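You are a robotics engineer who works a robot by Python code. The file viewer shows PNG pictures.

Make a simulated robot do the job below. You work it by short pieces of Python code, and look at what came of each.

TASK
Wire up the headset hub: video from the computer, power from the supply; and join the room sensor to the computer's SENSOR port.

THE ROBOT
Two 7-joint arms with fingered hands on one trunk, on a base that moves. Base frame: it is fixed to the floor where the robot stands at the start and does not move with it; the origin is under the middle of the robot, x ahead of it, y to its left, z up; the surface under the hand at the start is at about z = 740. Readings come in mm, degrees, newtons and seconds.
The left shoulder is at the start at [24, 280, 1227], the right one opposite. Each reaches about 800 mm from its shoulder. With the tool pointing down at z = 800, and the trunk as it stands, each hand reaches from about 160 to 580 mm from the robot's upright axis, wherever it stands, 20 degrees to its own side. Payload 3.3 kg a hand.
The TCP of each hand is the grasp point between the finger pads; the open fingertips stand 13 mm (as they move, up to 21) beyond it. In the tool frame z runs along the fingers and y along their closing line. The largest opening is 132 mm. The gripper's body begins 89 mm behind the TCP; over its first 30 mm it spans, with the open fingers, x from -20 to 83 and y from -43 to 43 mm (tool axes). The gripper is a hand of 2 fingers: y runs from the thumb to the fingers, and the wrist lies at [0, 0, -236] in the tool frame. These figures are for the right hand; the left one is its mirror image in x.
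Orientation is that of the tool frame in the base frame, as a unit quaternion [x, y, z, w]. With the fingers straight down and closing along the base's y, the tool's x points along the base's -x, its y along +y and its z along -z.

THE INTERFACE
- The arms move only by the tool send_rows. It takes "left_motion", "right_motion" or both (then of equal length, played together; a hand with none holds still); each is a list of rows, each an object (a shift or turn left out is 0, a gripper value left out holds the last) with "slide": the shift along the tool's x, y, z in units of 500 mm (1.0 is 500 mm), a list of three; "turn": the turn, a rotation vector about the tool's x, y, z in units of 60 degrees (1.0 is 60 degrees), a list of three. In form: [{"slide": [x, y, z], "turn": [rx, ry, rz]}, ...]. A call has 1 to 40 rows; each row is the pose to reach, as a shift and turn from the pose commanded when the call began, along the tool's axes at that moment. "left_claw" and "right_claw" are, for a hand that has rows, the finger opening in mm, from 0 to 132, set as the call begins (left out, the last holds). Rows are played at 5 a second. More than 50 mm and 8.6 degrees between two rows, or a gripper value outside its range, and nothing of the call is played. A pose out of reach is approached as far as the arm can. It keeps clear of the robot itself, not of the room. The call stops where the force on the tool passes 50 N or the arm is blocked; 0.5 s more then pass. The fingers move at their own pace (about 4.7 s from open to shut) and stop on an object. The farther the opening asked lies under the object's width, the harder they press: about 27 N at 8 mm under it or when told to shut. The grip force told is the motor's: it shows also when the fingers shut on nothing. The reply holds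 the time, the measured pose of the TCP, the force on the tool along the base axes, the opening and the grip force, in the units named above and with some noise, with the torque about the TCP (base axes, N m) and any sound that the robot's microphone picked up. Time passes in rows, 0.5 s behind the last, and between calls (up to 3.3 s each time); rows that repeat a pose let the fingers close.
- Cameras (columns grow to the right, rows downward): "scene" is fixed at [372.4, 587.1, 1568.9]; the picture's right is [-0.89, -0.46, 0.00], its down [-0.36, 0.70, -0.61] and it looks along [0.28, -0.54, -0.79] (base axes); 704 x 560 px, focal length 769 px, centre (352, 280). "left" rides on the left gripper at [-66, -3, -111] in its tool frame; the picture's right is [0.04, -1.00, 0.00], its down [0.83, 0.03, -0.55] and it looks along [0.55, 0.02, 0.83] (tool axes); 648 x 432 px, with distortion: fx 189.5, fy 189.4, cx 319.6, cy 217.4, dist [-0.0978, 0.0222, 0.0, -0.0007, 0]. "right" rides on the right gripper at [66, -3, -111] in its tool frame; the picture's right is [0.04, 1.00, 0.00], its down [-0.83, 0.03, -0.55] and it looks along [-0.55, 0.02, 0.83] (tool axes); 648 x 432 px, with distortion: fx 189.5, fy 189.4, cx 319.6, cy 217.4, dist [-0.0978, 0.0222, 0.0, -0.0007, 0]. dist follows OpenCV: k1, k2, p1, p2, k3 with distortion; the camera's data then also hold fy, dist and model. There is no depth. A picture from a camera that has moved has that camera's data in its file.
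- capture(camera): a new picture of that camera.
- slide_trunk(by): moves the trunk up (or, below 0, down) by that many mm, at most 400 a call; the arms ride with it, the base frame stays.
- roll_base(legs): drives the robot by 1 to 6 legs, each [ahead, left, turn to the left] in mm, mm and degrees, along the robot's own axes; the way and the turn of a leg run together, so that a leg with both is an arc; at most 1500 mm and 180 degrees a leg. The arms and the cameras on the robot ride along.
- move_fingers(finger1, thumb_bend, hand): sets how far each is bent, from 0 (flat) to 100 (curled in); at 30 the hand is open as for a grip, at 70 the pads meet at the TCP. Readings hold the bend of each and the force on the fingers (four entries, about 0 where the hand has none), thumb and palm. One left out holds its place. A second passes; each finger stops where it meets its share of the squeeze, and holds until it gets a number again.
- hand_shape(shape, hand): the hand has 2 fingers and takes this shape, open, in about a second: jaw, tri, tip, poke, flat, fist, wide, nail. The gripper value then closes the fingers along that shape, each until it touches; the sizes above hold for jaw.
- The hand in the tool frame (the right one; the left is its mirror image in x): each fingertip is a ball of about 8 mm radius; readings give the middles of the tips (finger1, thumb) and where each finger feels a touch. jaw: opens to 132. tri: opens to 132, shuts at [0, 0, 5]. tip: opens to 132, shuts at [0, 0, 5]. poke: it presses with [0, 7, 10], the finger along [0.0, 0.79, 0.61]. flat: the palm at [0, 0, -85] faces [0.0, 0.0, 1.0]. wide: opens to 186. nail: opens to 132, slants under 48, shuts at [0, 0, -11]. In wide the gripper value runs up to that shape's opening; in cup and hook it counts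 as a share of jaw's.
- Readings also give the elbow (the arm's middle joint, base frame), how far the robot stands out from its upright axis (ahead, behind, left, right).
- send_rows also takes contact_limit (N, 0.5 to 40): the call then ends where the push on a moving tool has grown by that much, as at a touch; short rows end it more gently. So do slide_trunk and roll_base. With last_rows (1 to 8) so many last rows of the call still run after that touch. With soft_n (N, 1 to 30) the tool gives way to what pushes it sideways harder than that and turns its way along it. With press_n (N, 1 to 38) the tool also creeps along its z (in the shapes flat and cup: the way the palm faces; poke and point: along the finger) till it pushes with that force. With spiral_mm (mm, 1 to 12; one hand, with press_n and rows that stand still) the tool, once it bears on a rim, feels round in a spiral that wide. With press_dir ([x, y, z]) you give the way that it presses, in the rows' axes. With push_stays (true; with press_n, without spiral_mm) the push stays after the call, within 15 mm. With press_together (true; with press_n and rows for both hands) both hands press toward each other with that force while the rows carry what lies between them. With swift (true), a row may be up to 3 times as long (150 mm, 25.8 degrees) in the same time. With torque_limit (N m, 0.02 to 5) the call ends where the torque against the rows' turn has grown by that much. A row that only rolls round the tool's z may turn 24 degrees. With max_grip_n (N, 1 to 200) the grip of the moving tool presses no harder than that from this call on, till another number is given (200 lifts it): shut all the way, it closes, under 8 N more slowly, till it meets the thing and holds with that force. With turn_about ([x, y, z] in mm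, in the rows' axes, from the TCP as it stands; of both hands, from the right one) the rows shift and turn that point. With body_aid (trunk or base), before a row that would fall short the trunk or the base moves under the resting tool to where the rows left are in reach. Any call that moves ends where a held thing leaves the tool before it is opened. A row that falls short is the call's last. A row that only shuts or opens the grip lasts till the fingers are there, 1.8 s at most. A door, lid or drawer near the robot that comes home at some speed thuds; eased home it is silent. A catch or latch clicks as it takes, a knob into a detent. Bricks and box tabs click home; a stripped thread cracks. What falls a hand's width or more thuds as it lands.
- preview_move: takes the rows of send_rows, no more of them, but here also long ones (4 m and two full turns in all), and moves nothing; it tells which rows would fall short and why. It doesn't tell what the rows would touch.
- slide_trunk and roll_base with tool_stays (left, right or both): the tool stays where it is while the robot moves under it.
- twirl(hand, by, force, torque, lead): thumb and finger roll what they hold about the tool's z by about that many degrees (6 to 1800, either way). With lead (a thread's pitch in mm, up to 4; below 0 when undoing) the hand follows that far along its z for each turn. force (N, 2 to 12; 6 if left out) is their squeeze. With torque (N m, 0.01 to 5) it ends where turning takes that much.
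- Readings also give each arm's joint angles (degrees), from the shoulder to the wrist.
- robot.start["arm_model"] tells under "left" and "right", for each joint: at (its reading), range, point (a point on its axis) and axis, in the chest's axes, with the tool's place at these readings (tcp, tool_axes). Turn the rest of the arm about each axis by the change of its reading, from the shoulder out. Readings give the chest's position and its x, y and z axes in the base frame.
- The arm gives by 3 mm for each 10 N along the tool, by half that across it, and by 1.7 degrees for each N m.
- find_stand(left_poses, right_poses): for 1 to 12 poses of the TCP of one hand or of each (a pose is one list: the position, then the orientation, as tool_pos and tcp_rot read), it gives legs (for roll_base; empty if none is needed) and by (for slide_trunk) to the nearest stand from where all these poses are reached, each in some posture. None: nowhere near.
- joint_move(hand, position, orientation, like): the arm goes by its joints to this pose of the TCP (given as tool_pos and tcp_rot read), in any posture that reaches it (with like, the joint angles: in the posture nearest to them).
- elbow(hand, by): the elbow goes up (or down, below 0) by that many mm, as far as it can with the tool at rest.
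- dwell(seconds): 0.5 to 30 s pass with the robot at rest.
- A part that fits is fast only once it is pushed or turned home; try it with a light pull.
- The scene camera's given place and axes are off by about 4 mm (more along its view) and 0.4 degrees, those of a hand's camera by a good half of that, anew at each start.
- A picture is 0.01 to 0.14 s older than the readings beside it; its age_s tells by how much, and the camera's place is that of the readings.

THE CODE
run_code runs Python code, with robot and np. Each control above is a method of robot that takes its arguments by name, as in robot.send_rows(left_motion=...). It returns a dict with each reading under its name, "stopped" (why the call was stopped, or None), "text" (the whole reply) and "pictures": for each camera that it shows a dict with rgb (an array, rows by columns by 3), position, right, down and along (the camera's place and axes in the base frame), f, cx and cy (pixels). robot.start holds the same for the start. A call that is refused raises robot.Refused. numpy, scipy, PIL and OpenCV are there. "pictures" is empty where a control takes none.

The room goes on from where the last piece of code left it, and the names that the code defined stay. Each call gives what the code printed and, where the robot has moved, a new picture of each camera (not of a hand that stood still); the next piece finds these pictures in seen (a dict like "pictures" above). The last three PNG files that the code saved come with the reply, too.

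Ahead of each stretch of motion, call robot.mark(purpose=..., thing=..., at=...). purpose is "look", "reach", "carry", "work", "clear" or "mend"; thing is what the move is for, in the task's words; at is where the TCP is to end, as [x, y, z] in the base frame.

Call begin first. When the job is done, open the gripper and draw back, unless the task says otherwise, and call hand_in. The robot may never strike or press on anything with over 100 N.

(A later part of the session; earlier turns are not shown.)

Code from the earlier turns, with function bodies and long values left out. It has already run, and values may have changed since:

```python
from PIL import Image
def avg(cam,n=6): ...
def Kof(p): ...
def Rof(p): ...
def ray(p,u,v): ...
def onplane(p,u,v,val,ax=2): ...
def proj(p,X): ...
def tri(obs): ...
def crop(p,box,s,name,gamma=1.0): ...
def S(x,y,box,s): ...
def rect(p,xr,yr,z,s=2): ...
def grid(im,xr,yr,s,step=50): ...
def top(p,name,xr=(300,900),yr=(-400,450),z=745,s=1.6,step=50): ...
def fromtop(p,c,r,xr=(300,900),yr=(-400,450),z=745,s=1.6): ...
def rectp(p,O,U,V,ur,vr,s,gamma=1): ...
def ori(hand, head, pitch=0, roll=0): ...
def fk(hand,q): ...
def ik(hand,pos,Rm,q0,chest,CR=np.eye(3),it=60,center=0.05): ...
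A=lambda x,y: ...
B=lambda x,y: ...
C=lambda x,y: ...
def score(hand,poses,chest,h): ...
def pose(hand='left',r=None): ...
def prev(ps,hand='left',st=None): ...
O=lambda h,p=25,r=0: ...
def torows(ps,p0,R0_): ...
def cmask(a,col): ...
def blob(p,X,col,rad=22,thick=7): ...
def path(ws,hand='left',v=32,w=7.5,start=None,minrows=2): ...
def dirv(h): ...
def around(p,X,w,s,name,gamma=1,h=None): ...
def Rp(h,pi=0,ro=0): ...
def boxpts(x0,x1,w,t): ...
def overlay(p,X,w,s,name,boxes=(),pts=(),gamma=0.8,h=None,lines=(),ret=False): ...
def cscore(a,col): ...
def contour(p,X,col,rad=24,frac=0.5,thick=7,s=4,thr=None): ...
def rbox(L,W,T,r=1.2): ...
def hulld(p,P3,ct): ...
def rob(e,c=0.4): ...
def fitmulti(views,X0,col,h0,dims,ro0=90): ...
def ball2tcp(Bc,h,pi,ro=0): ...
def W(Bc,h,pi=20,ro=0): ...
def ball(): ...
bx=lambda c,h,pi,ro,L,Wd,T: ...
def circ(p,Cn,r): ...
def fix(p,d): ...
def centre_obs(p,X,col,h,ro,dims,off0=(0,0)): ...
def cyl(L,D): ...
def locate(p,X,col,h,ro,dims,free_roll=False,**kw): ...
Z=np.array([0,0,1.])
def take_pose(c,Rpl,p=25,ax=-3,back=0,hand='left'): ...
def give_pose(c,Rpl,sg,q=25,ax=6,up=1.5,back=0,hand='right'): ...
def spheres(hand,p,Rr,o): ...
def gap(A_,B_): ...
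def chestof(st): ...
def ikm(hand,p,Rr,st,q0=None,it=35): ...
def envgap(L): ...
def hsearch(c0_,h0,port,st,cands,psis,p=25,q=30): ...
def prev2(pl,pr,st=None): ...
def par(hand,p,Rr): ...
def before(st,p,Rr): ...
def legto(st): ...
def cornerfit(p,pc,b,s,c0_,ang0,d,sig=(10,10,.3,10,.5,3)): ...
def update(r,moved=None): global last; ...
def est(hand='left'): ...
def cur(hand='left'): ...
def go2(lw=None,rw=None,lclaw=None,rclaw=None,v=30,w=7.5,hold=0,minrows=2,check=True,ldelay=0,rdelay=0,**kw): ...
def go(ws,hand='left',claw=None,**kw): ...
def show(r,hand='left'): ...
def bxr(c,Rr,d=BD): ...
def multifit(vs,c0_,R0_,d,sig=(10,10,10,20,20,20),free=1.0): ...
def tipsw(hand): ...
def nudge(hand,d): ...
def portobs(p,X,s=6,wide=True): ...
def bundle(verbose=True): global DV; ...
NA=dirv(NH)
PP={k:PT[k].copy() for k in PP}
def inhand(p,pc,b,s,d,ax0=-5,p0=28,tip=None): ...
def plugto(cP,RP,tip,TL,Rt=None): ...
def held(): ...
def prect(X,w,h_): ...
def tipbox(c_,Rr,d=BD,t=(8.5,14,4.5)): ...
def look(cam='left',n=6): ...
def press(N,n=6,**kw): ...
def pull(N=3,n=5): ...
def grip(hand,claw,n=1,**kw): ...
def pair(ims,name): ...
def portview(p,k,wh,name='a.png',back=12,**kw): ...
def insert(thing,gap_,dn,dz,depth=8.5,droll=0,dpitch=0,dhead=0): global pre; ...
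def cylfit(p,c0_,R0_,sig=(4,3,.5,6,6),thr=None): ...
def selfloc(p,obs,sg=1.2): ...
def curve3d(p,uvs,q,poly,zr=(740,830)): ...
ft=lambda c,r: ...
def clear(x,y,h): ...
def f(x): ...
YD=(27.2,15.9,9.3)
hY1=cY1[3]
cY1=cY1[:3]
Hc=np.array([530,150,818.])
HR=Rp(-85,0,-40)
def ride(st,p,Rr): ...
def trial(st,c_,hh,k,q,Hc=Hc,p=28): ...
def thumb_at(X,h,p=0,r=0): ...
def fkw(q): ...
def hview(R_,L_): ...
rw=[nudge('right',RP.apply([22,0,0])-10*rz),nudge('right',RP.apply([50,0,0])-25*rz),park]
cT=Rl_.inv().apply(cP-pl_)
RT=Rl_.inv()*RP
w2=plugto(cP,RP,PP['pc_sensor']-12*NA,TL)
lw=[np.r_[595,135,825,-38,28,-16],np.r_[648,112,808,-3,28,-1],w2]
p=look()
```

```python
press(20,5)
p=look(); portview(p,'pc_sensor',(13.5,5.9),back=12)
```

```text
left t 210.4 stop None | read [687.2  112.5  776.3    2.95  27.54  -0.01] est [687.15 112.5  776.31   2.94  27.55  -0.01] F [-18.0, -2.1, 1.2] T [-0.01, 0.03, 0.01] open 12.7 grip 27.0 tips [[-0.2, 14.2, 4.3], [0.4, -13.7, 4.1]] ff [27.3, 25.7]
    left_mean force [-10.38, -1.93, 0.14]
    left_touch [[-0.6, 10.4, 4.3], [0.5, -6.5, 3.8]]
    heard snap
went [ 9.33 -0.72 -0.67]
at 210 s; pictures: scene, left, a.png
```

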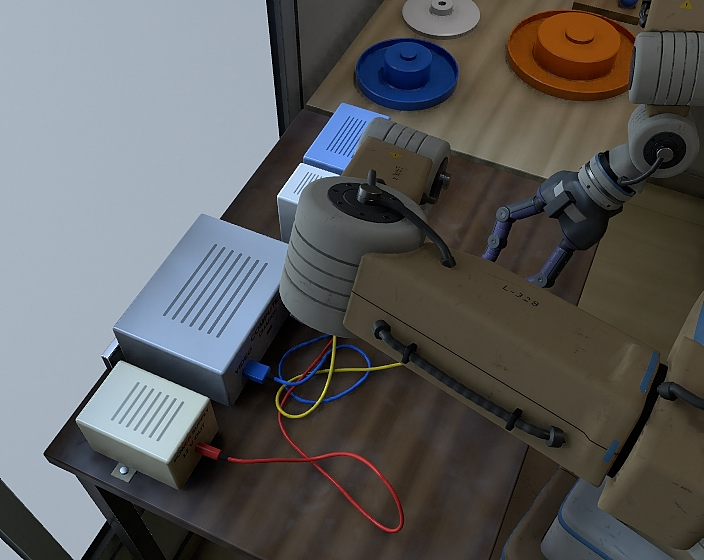

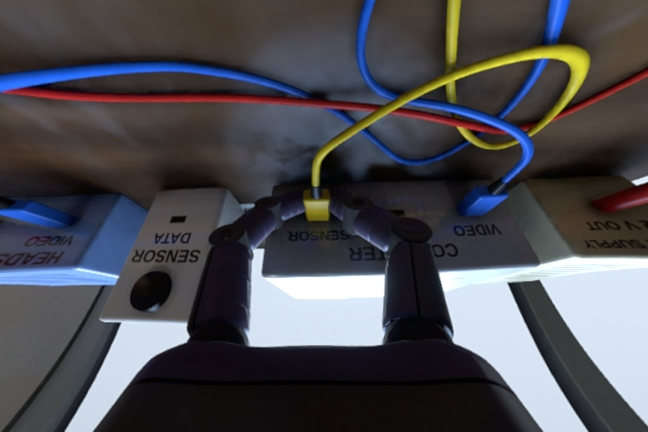

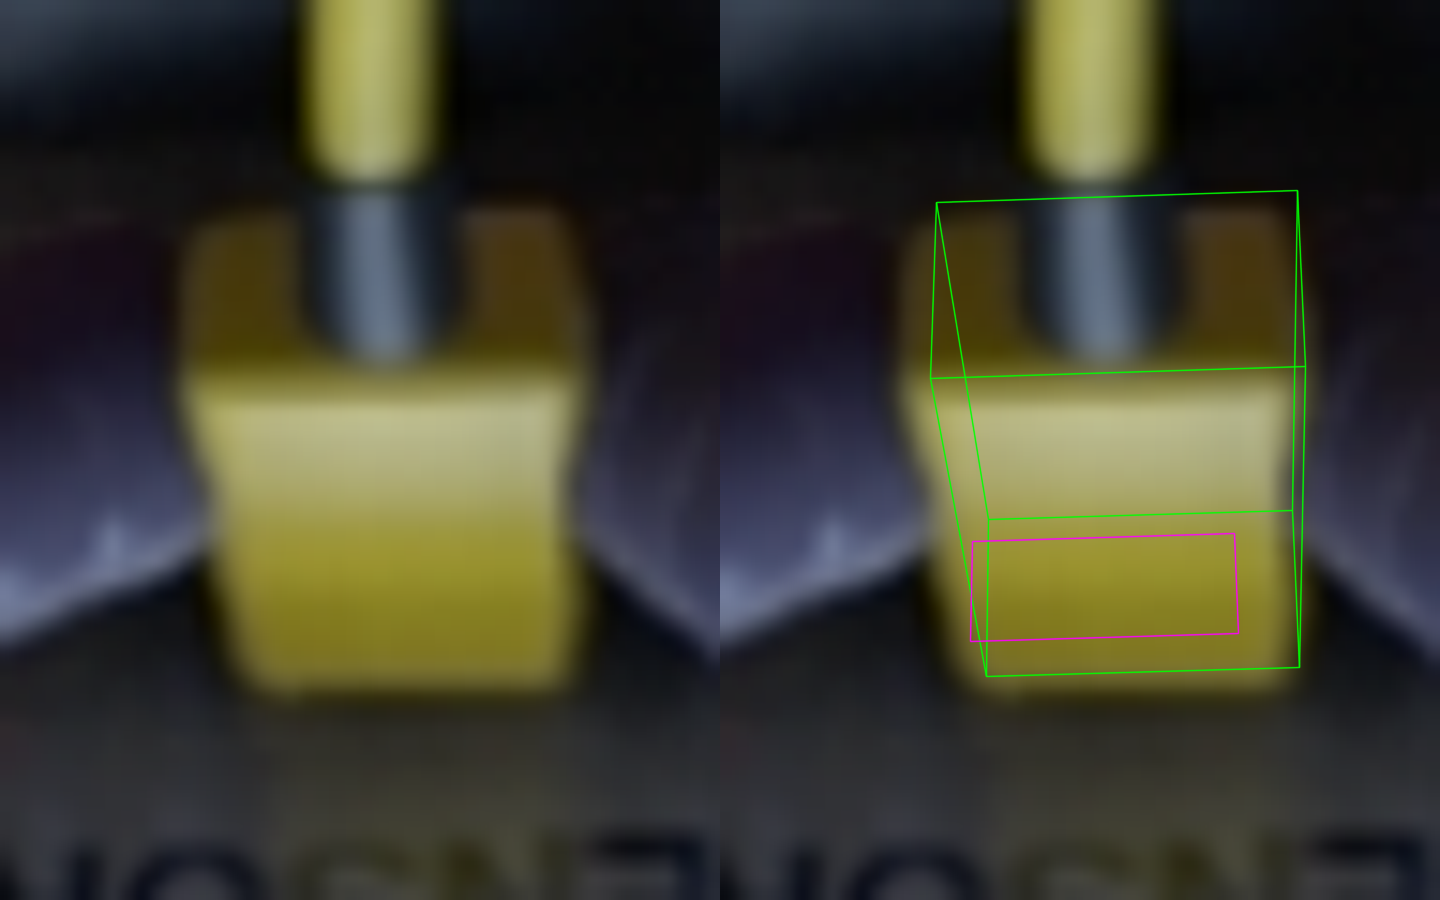

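```python
pull(2)
R_=look('right'); b=overlay(R_,cY1,40,12,'a.png',[bx(cY1,hY1,0,90,*YD)],h=36,gamma=0.6)
```

```text
left t 211.9 stop None | read [685.2  114.1  776.7    3.14  28.26  -0.2 ] est [685.22 114.08 776.7    3.14  28.25  -0.2 ] F [5.0, -2.9, 0.7] T [-0.05, -0.03, -0.08] open 12.1 grip 26.3 tips [[-0.2, 14.2, 4.3], [0.4, -13.7, 4.1]] ff [26.6, 23.5]
    left_mean force [1.08, -2.93, -0.3]
    left_touch [[-0.1, 9.4, 3.7], [0.0, -8.5, 4.4]]
went [ 7.49  0.96 -0.28]
a.png (315, 153, 395, 225) 12
at 212 s; pictures: scene, a.png
```

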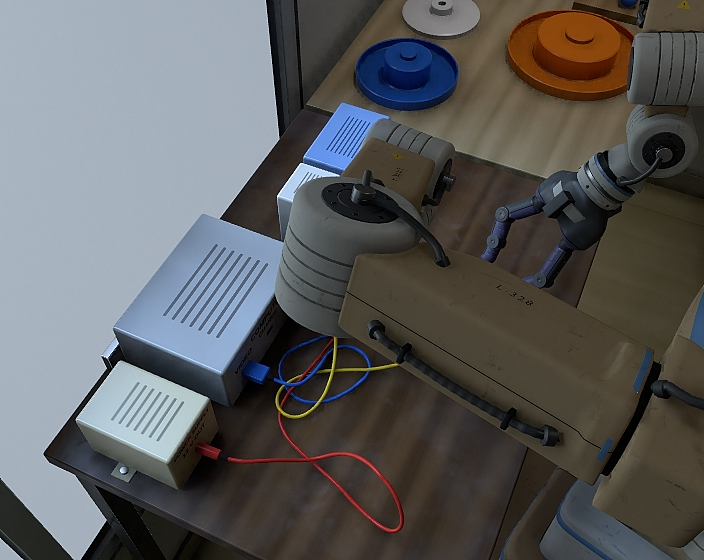

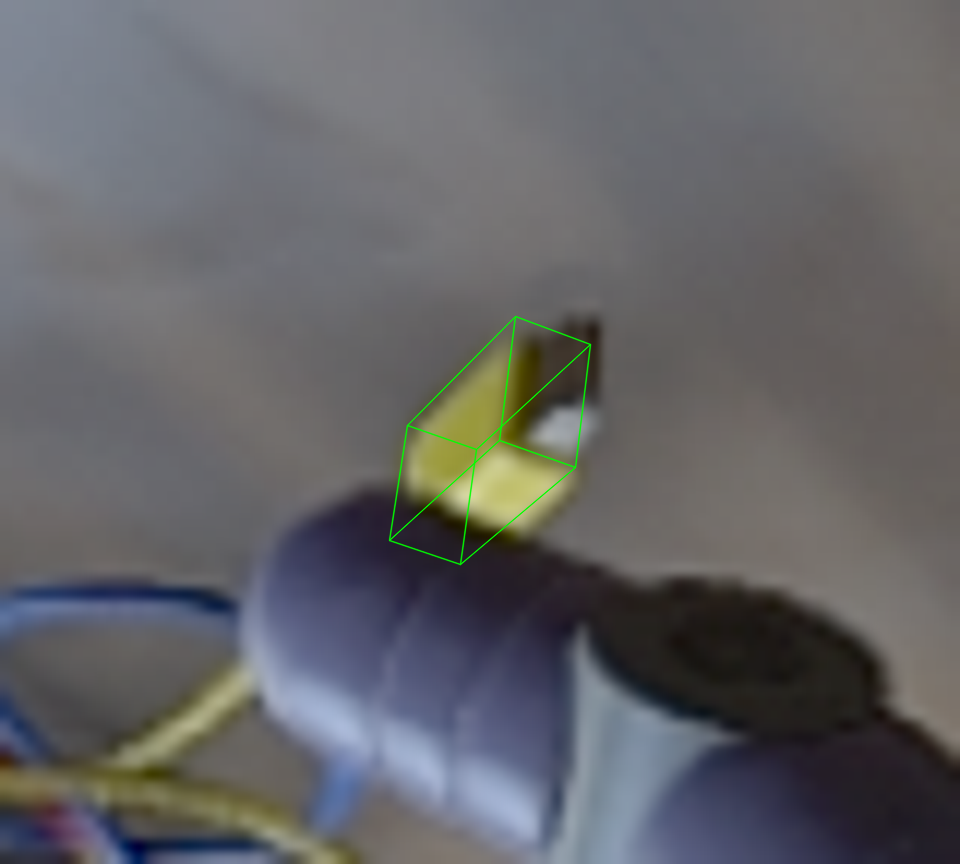

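```python
print(cur('left'),cur('right'),cY1,hY1,Hc)
cY1=np.array([519.6,107.5,748.])
def plan(Hc,q):
    wl=par('left',*take_pose(Hc,HR,28,back=60,ax=-20))
    g=par('right',*give_pose(cY1,Rp(hY1,0,-90),-1,q,ax=7,up=3.2)); g0=g.copy(); g0[:3]+=26*Z+6*dirv(hY1)
    h1=par('right',*give_pose(Hc,HR,-1,q,ax=7,up=2.5))
    return wl,g0,g,h1
for Hc_ in ([530,150,818],[530,130,818],[530,115,818]):
    print(np.round(plan(np.array(Hc_,float),36),1))
```

```text
[685.22 114.08 776.7    3.14  28.25  -0.2 ] [479.91  -0.57 832.89  50.31  35.17  -9.9 ] [519.59 106.28 747.96] -145.3666609612859 [530. 150. 818.]
[[562.3 203.5 862.  -85.   28.  -40. ]
 [506.5  98.4 781.2  34.6  36.    0. ]
 [511.4 101.9 755.2  34.6  36.    0. ]
 [525.9 139.7 822.2  95.   36.  -50. ]]
[[562.3 183.5 862.  -85.   28.  -40. ]
 [506.5  98.4 781.2  34.6  36.    0. ]
 [511.4 101.9 755.2  34.6  36.    0. ]
 [525.9 119.7 822.2  95.   36.  -50. ]]
[[562.3 168.5 862.  -85.   28.  -40. ]
 [506.5  98.4 781.2  34.6  36.    0. ]
 [511.4 101.9 755.2  34.6  36.    0. ]
 [525.9 104.7 822.2  95.   36.  -50. ]]
at 212 s; pictures: none, as the robot has not moved
```

```python
P_=lambda hd,w:(np.array(w[:3],float),ori(hd,*w[3:]))
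up_=nudge('left',-10*NA+38*Z)
for Hc_ in ([530,150,818],[530,135,818]):
  for q in (36,):
    Hc_=np.array(Hc_,float);wl,g0,g,h1=plan(Hc_,q)
    lw=[up_,[625,160,850,-35,28,-18],wl]
    pl=path(lw,'left',22,6.5);pr=path([g0],'right',12,4)
    print(len(pl),len(pr),'gaps',[round(gap(spheres('left',*P_('left',wl),28),spheres('right',*P_('right',w),21)),1) for w in (g0,g,g+[6,0,28,3,0,2],(g+[6,0,28,3,0,2]+h1)/2,h1)],'env',[round(envgap(spheres('left',*a,28))) for a in pl])
    tk=par('left',*take_pose(Hc_,HR,28,ax=-4.5));fin=np.r_[PP['se_data']-21*NA+4*Z,3,28,0];mid=[595,80,825,-38,28,-16];m2=np.r_[PP['se_data']-58*NA+35*Z,0,28,0]
    park=[480,-110,840,50,35,-10];rt=h1.copy();rt[:3]+=[-8,-66,14]
    L=[up_,lw[1],wl,wl,wl,tk,tk,mid,m2,fin];Rr=[cur('right'),cur('right'),g0,g,h1,h1,rt,park,park,park]
    print(prev2([P_('left',w) for w in L],[P_('right',w) for w in Rr]))
```

```text
19 12 gaps [np.float64(105.0), np.float64(113.5), np.float64(96.8), np.float64(83.8), np.float64(47.5)] env [5, 9, 19, 29, 35, 40, 45, 49, 52, 56, 60, 64, 67, 69, 69, 70, 72, 73, 74]
every row is in reach
left fingertips at the last pose, as now bent (base frame): [[692.0, -19.0, 773.0], [691.0, 8.0, 773.0]]
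right fingertips at the last pose, as now bent (base frame): [[468.0, -96.0, 833.0], [497.0, -121.0, 840.0]]
19 12 gaps [np.float64(96.4), np.float64(106.0), np.float64(87.6), np.float64(77.4), np.float64(47.5)] env [5, 9, 19, 29, 35, 40, 45, 49, 52, 56, 60, 64, 67, 69, 69, 70, 72, 73, 74]
every row is in reach
left fingertips at the last pose, as now bent (base frame): [[692.0, -19.0, 773.0], [691.0, 8.0, 773.0]]
right fingertips at the last pose, as now bent (base frame): [[468.0, -96.0, 833.0], [497.0, -121.0, 840.0]]
at 212 s; pictures: scene
```

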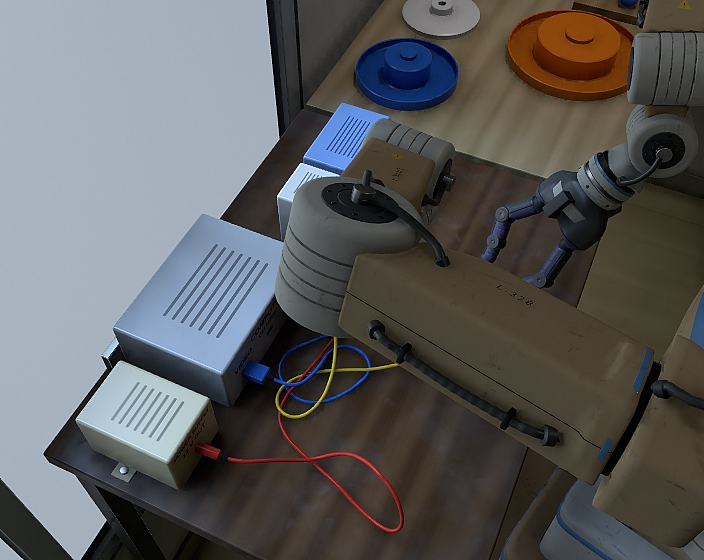

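```python
Hc=np.array([530,135,818.]);q=36;wl,g0,g,h1=plan(Hc,q)
lw=[up_,[625,155,850,-35,28,-18],wl]
robot.mark(purpose='reach',thing='sensor cable plug',at=g[:3].tolist())
r=go2(lw,[g0],lclaw=28,ldelay=3,rdelay=13,v=20,w=6.5)
R_=look('right'); b=overlay(R_,cY1,40,12,'a.png',[bx(cY1,hY1,0,90,*YD)],h=36,gamma=0.6)
```

```text
left t 218.7 stop None | read [560.3  187.9  862.9  -84.57  27.52 -39.97] est [560.64 188.01 862.74 -84.64  27.6  -39.98] F [0.2, -0.2, 0.8] T [-0.01, -0.03, -0.05] open 29.2 grip 0.0 tips [[0.3, 22.1, 5.4], [-0.4, -22.8, 4.4]] ff [0.0, 0.0]
right t 218.7 stop None | read [506.7   96.9  781.3   34.7   35.85  -0.1 ] est [506.59  97.69 781.27  34.67  35.93  -0.05] F [-0.4, 0.3, 0.3] T [0.01, 0.0, 0.02] open 20.2 grip 0.1 tips [[0.2, 18.7, 5.7], [-0.1, -20.2, 5.3]] ff [0.0, 0.0]
a.png (279, 141, 359, 213) 12
at 219 s; pictures: scene, right, left, a.png
```

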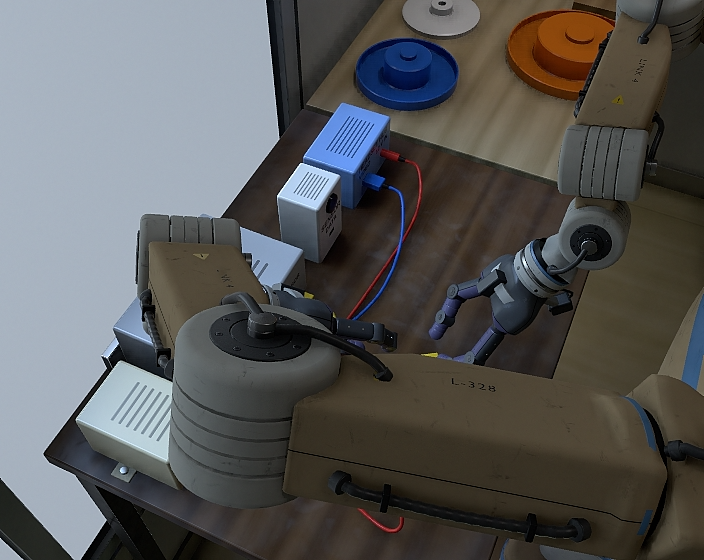

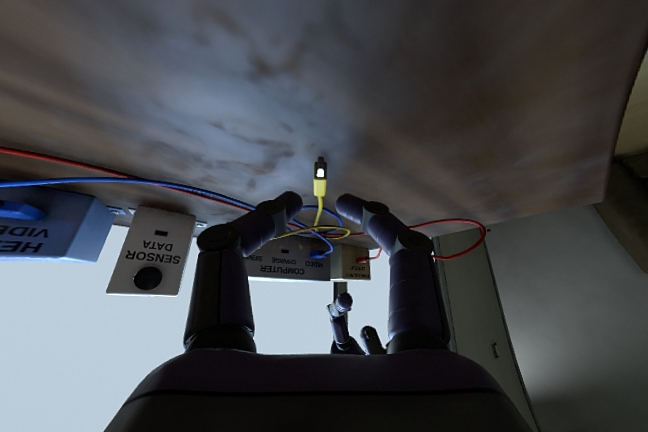

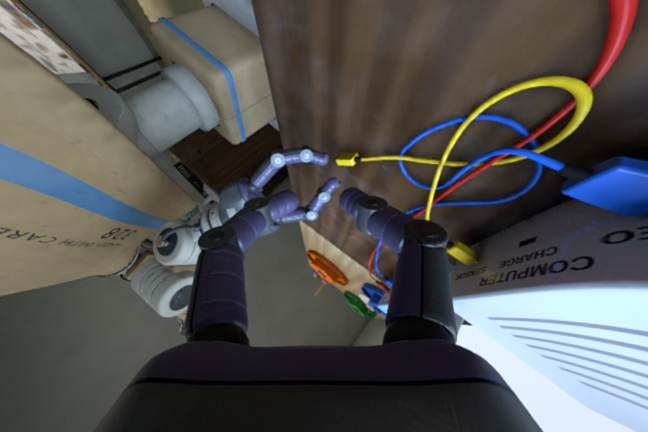

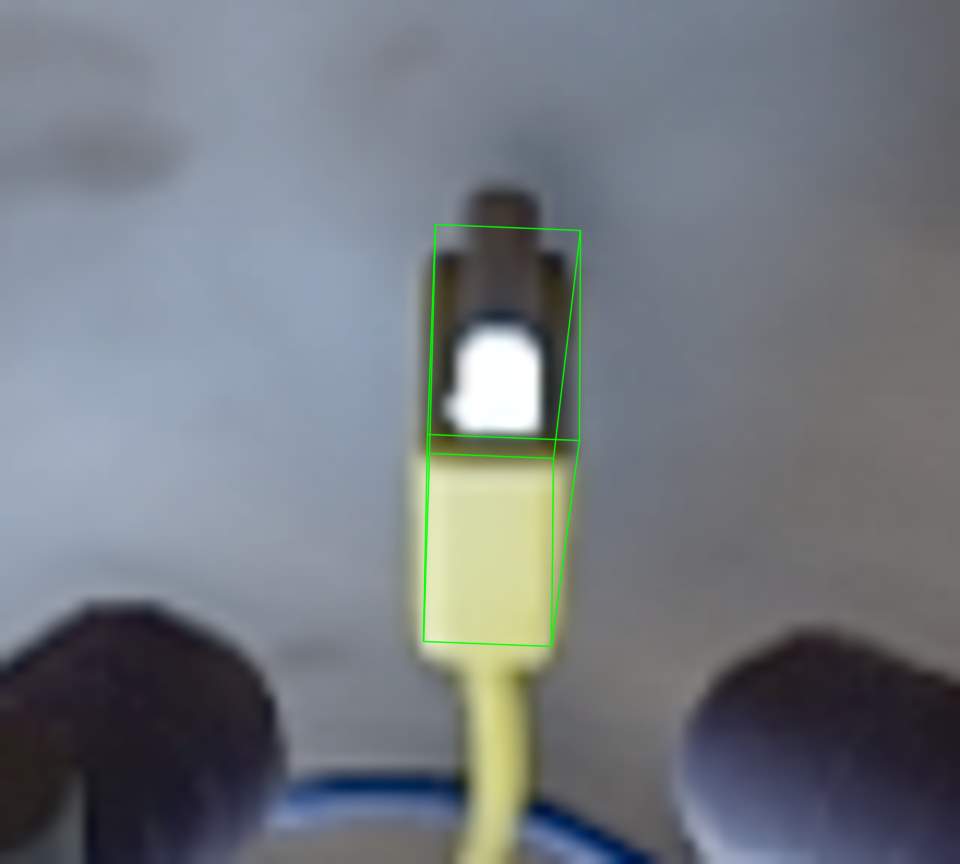

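```python
for k in [(1,1,1),(1,1,-1),(-1,1,1),(-1,1,-1),(1,-1,1),(1,-1,-1)]:
    print(k,((proj(R_,Rp(hY1,0,90).apply(np.array(k)*YD/2)+cY1)[0]+.5-b[:2])*12).round())
sl=1 if proj(R_,Rp(hY1,0,90).apply(np.array((1,1,1))*YD/2)+cY1)[0][0]<proj(R_,Rp(hY1,0,90).apply(np.array((1,1,-1))*YD/2)+cY1)[0][0] else -1
x=cornerfit(R_,{(1,1,sl):(417,456),(1,1,-sl):(571,460),(-1,1,sl):(420,659),(-1,1,-sl):(551,664),(1,-1,sl):(424,249),(1,-1,-sl):(570,254)},b,12,cY1,[hY1,0,90],YD)
print(par('right',*give_pose(x[:3],Rp(x[3],0,-90),-1,q,ax=7,up=3.2)),tipsw('right'))
```

```text
(1, 1, 1) [579. 440.]
(1, 1, -1) [427. 434.]
(-1, 1, 1) [551. 646.]
(-1, 1, -1) [423. 641.]
(1, -1, 1) [580. 230.]
(1, -1, -1) [435. 224.]
cornerfit [ 521.78  108.68  748.07 -144.38   -0.14   90.23] [ 0.5  0.2 -0.6  0.2  0.4 -0.1 -0.5 -0.5  0.5  0.1 -0.3 -0.2  0.2  0.1
  0.2  0.1 -0.3  0.1]
[513.7  102.89 755.31  35.62  36.     0.  ] [array([498.57, 114.88, 776.52]), array([520.71,  82.89, 777.06])]
at 219 s; pictures: none, as the robot has not moved
```

```python
cY1=x[:3].copy();hY1=x[3]
wl,g0,g,h1=plan(Hc,q)
robot.mark(purpose='reach',thing='sensor cable plug',at=g[:3].tolist())
go([g],'right',v=8)
r=grip('right',0)
R_=look('right'); b=overlay(R_,cY1,40,12,'a.png',[bx(cY1,hY1,0,90,*YD)],h=36,gamma=0.6)
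```

```text
right t 220.4 stop None | read [512.8  103.   756.5   35.43  35.89  -0.22] est [513.38 102.93 755.73  35.55  35.96  -0.08] F [0.2, 0.0, -1.0] T [-0.01, 0.01, 0.02] open 20.2 grip 0.1 tips [[0.2, 18.7, 5.7], [-0.1, -20.2, 5.3]] ff [0.0, 0.0]
right t 221.6 stop None | read [513.4  102.2  756.2   35.43  35.89  -0.22] est [513.39 102.73 755.86  35.52  35.94  -0.12] F [0.1, -0.5, -0.1] T [0.01, 0.0, 0.03] open 4.9 grip 27.1 tips [[-0.1, 10.9, 5.0], [0.3, -9.4, 4.3]] ff [26.1, 26.0]
    right_mean force [0.15, -0.19, 0.11]
    right_touch [[0.4, 5.9, 5.1], [0.2, -3.2, 4.3]]
a.png (278, 166, 358, 238) 12
at 222 s; pictures: scene, right, a.png
```

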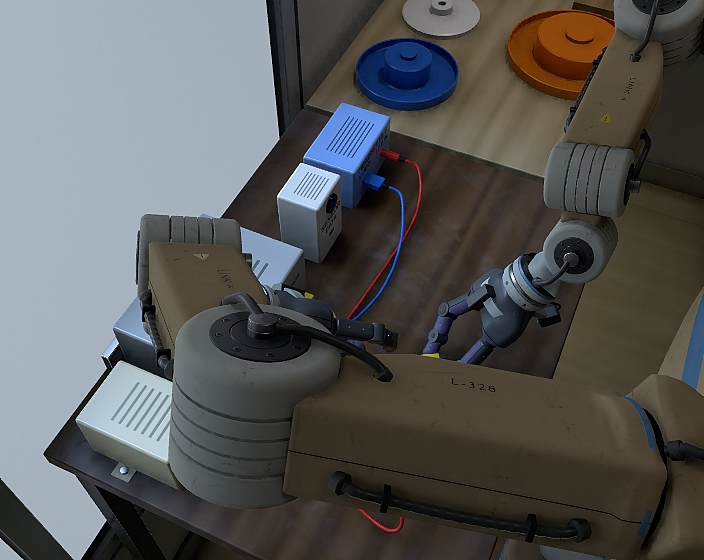

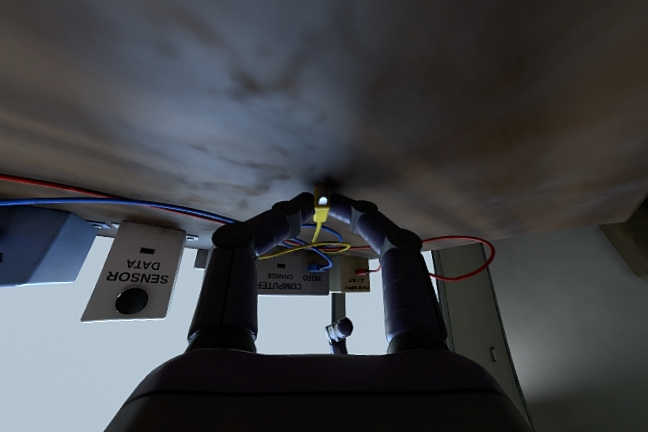

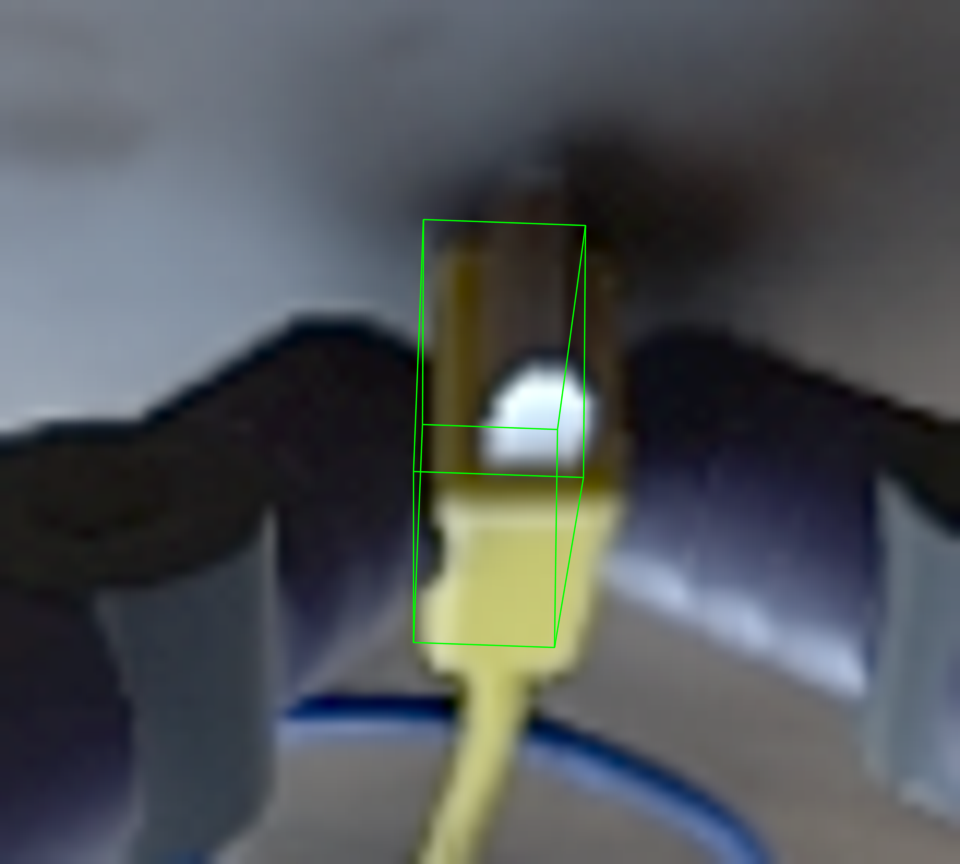

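```python
robot.mark(purpose='carry',thing='sensor cable plug',at=h1[:3].tolist())
go([cur('right')+[4,2,28,3,0,0],h1],'right',v=14,w=6.5)
R_=look('right');L_=look()
cP=Hc+HR.apply([-1,0,0]);RP=HR
bR=overlay(R_,cP,36,12,'a.png',[bxr(cP,RP,YD)],h=36,gamma=0.6);bL=overlay(L_,cP,30,15,'b.png',[bxr(cP,RP,YD)],h=28)
KS=[(i,j,k) for i in (1,-1) for j in (1,-1) for k in (1,-1)]
for k in KS:
    X=RP.apply(np.array(k)*YD/2)+cP;print(k,((proj(R_,X)[0]+.5-bR[:2])*12).round(),((proj(L_,X)[0]+.5-bL[:2])*15).round())
```

```text
right t 225.3 stop None | read [526.   124.   823.1   94.79  36.24 -50.1 ] est [525.96 124.2  822.83  94.85  36.17 -50.07] F [-0.1, -1.0, 0.5] T [0.03, 0.02, 0.02] open 4.6 grip 27.1 tips [[-0.1, 10.9, 5.0], [0.3, -9.4, 4.3]] ff [26.2, 26.1]
    right_touch [[-0.7, 6.0, 5.3], [-0.1, -3.9, 3.5]]
a.png (283, 168, 355, 240) 12
b.png (290, 155, 350, 211) 15
(1, 1, 1) [372. 218.] [579. 596.]
(1, 1, -1) [533. 224.] [574. 493.]
(1, -1, 1) [363. 470.] [360. 602.]
(1, -1, -1) [531. 476.] [360. 500.]
(-1, 1, 1) [369. 418.] [583. 349.]
(-1, 1, -1) [504. 423.] [577. 240.]
(-1, -1, 1) [361. 636.] [336. 356.]
(-1, -1, -1) [501. 641.] [337. 248.]
at 226 s; pictures: scene, right, a.png, b.png
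```

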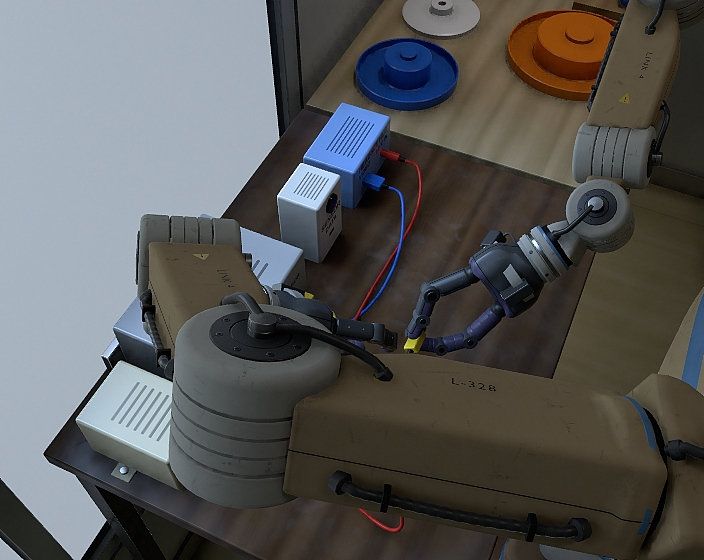

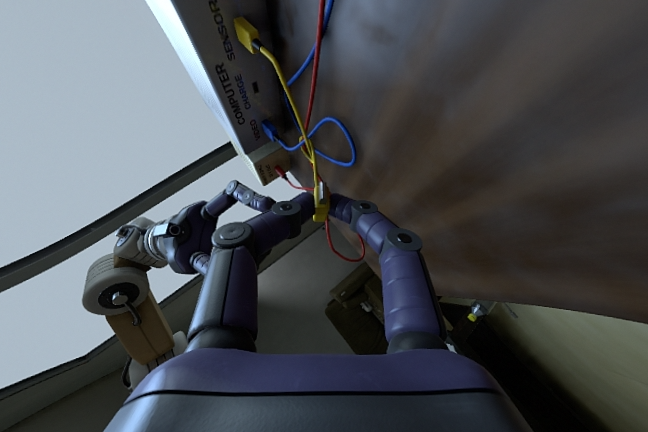

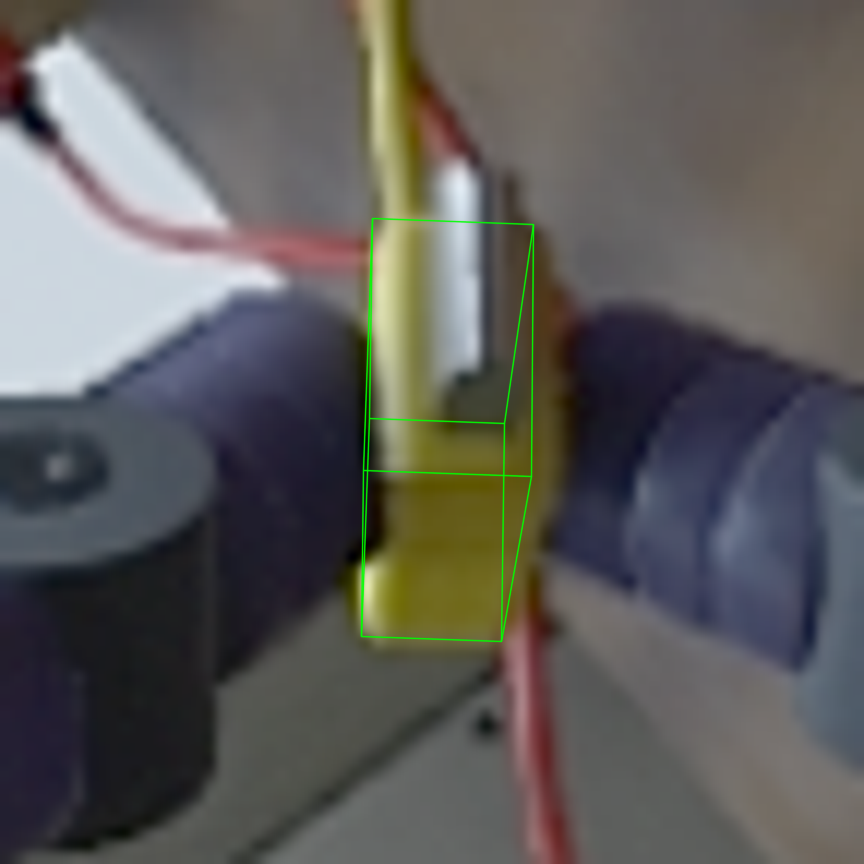

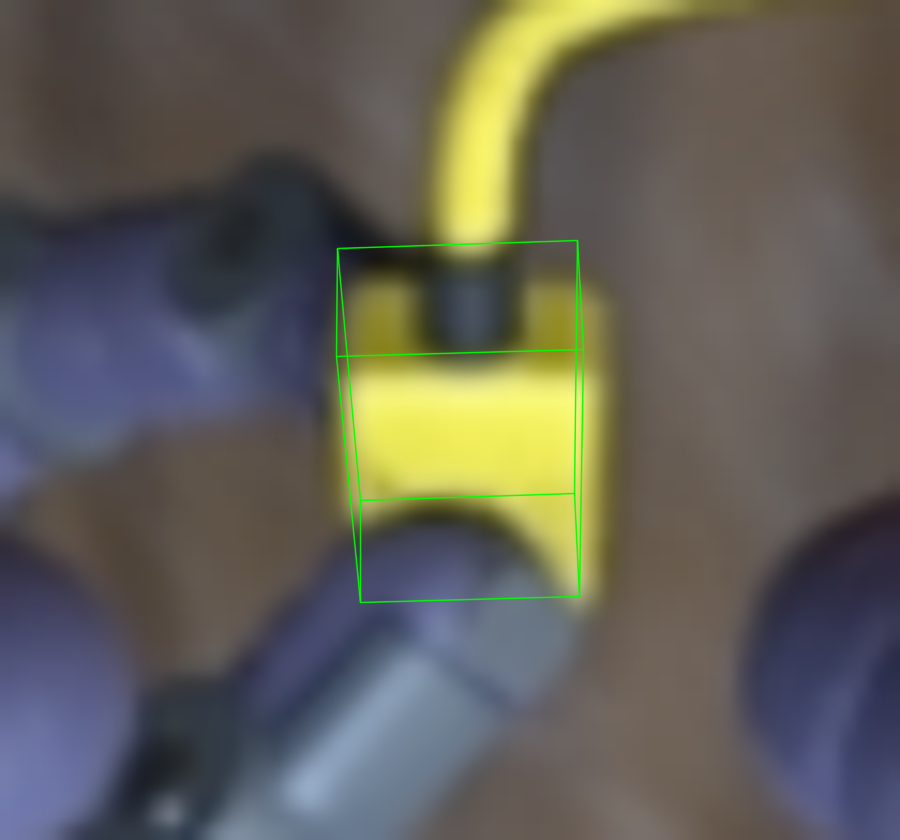

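```python
cP,RP=multifit([(L_,{(-1,1,1):(602,372),(-1,-1,1):(343,373),(-1,1,-1):(600,274),(-1,-1,-1):(346,275),(1,1,1):(597,612)},bL,15),(R_,{(1,-1,1):(393,472),(1,-1,-1):(567,478),(-1,-1,1):(363,643),(-1,-1,-1):(512,648),(1,1,1):(396,218),(1,1,-1):(554,226)},bR,12)],cP,RP,YD)
print(cP,(HR.inv()*RP).as_rotvec(degrees=True))
a1=par('left',*take_pose(cP,RP,28,back=12,ax=-12));a2=par('left',*take_pose(cP,RP,28,ax=-4))
print(a1,a2,[round(gap(spheres('left',*a,28),spheres('right',*est('right'),5)),1) for a in path([a1,a2],'left',14,5)])
print(gap(spheres('left',*P_('left',a2),13),spheres('right',*est('right'),5)), [RP.inv().apply(t-cP) for t in tipsw('right')])
Image.fromarray(L_['rgb']).resize((1296,864),Image.BICUBIC).save('a.png')
```

```text
fit [ 1.05 -1.44 -0.46  1.64  2.67  0.57 -2.    0.33  0.23] res [-1.   0.9  0.8  1.2 -1.  -1.2  0.9 -0.8 -0.6 -0.7  0.1  0.1 -0.6 -0.2
  0.8 -0.  -0.5 -0.4 -0.4  0.1  0.2 -0.3  0.1 -0.1 -0.   0.1  0.1  0.
 -2.   0.3  0.2]
[530.96 134.55 817.54] [1.64 2.67 0.57]
[538.99 154.59 830.14 -84.32  24.91 -38.34] [533.29 140.92 821.26 -84.32  24.91 -38.34] [np.float64(45.9), np.float64(37.9), np.float64(27.9), np.float64(18.4), np.float64(11.1), np.float64(7.8), np.float64(6.4)]
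1.3274042945972937 [array([  7.28,  -4.28, -10.17]), array([ 7.1 , -4.06, 10.14])]
at 226 s; pictures: a.png
```

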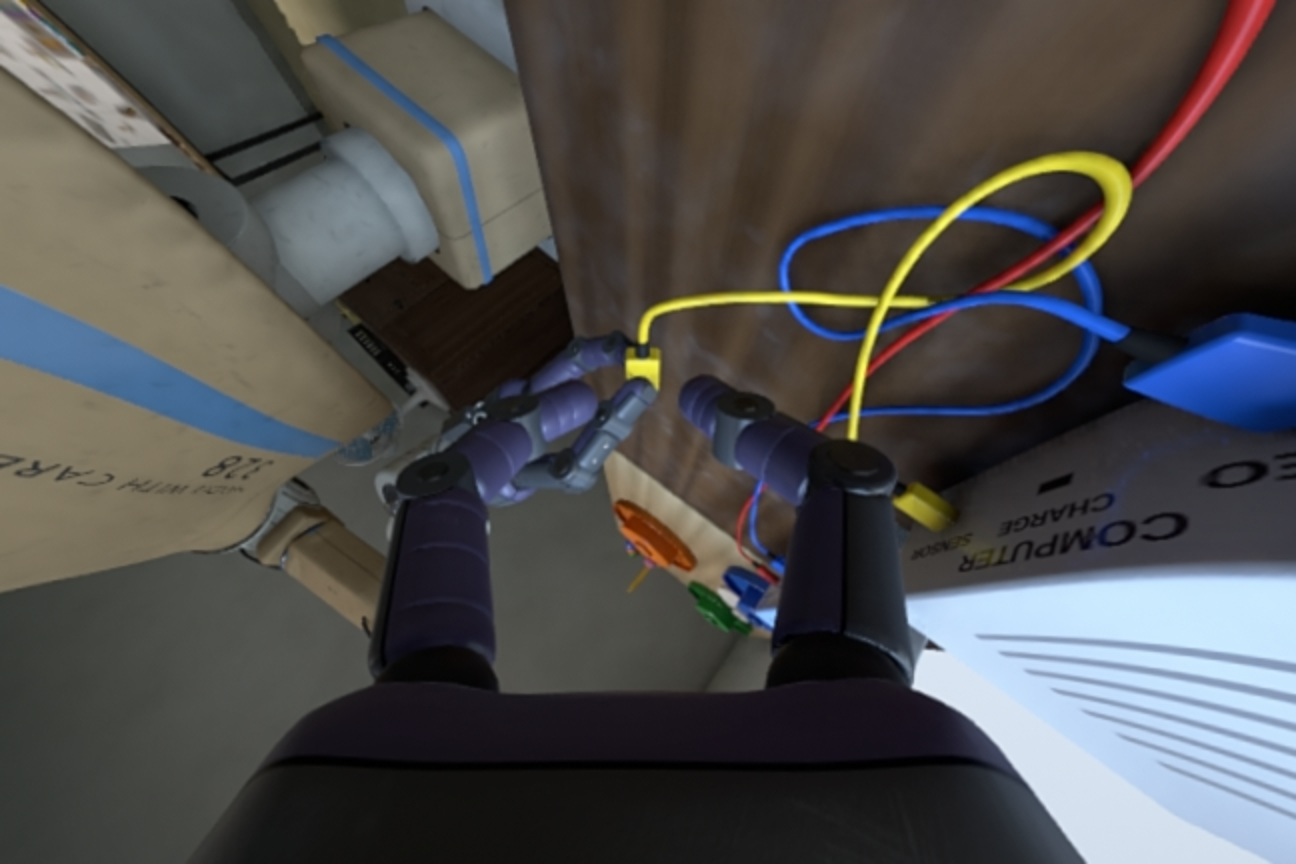

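```python
robot.mark(purpose='reach',thing='sensor cable plug',at=a2[:3].tolist())
go([a1,a2],v=12,w=5)
R_=look('right');L_=look();hview(R_,L_)
print([RP.inv().apply(t-cP) for t in tipsw('left')])
```

```text
left t 228.0 stop None | read [533.   140.8  820.7  -84.52  25.06 -38.36] est [533.2  140.88 821.08 -84.39  24.96 -38.35] F [0.7, 0.2, -0.7] T [-0.02, -0.02, -0.03] open 29.2 grip 0.0 tips [[0.3, 22.1, 5.4], [-0.4, -22.8, 4.4]] ff [0.0, 0.0]
[array([ -3.53, -22.07,  -0.41]), array([-4.58, 22.83,  0.14])]
at 228 s; pictures: scene, left, a.png
```

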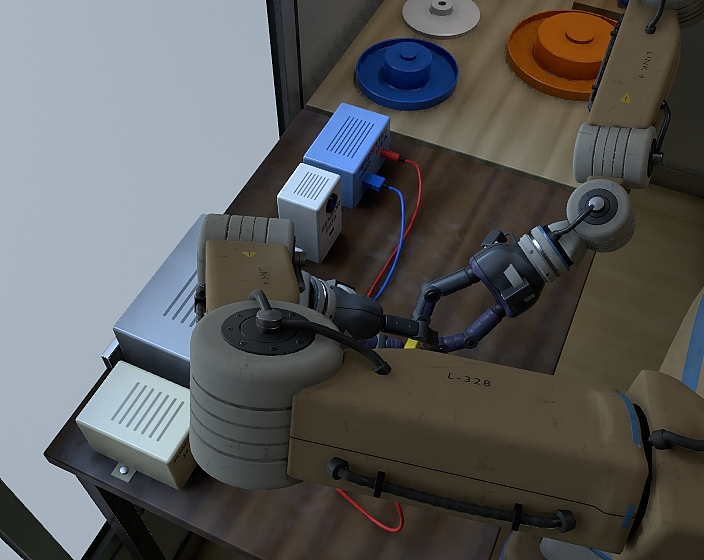

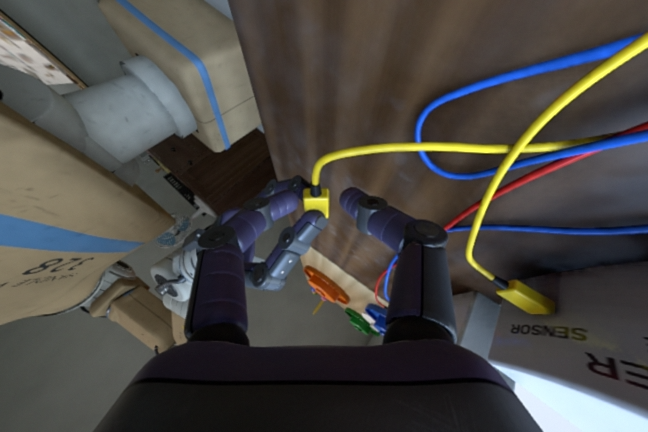

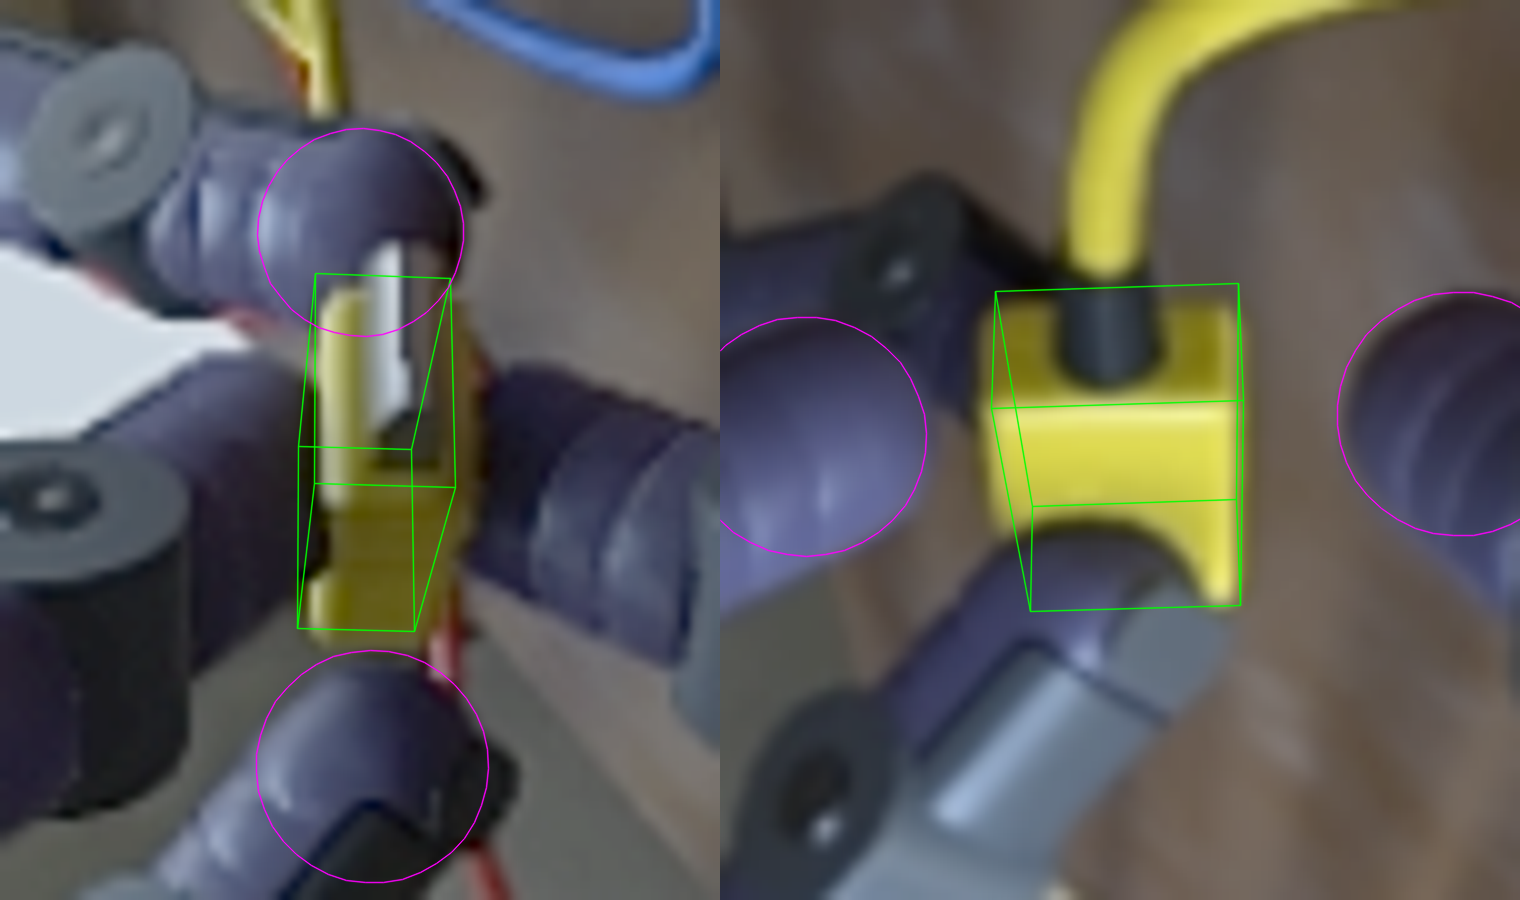

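```python
w_=nudge('left',RP.apply([0.2,-0.4,-1.4]))
robot.mark(purpose='reach',thing='sensor cable plug',at=w_[:3].tolist())
go([w_],claw=0,minrows=1,hold=5)
R_=look('right');L_=look();hview(R_,L_)
print([RP.inv().apply(t-cP) for t in tipsw('left')])
```

```text
left t 229.6 stop None | read [531.9  139.3  820.4  -84.61  25.07 -38.32] est [531.99 140.29 820.27 -84.44  24.99 -38.34] F [-0.2, -0.1, 0.3] T [0.0, 0.01, -0.01] open 13.3 grip 26.9 tips [[0.5, 14.7, 4.7], [0.1, -13.5, 4.3]] ff [25.2, 24.3]
    left_mean force [-0.26, 0.1, 0.48]
    left_touch [[0.2, 9.1, 5.4], [0.7, -7.8, 3.9]]
[array([ -3.14, -15.15,  -1.09]), array([-3.63, 13.05, -0.92])]
at 230 s; pictures: scene, left, a.png
```

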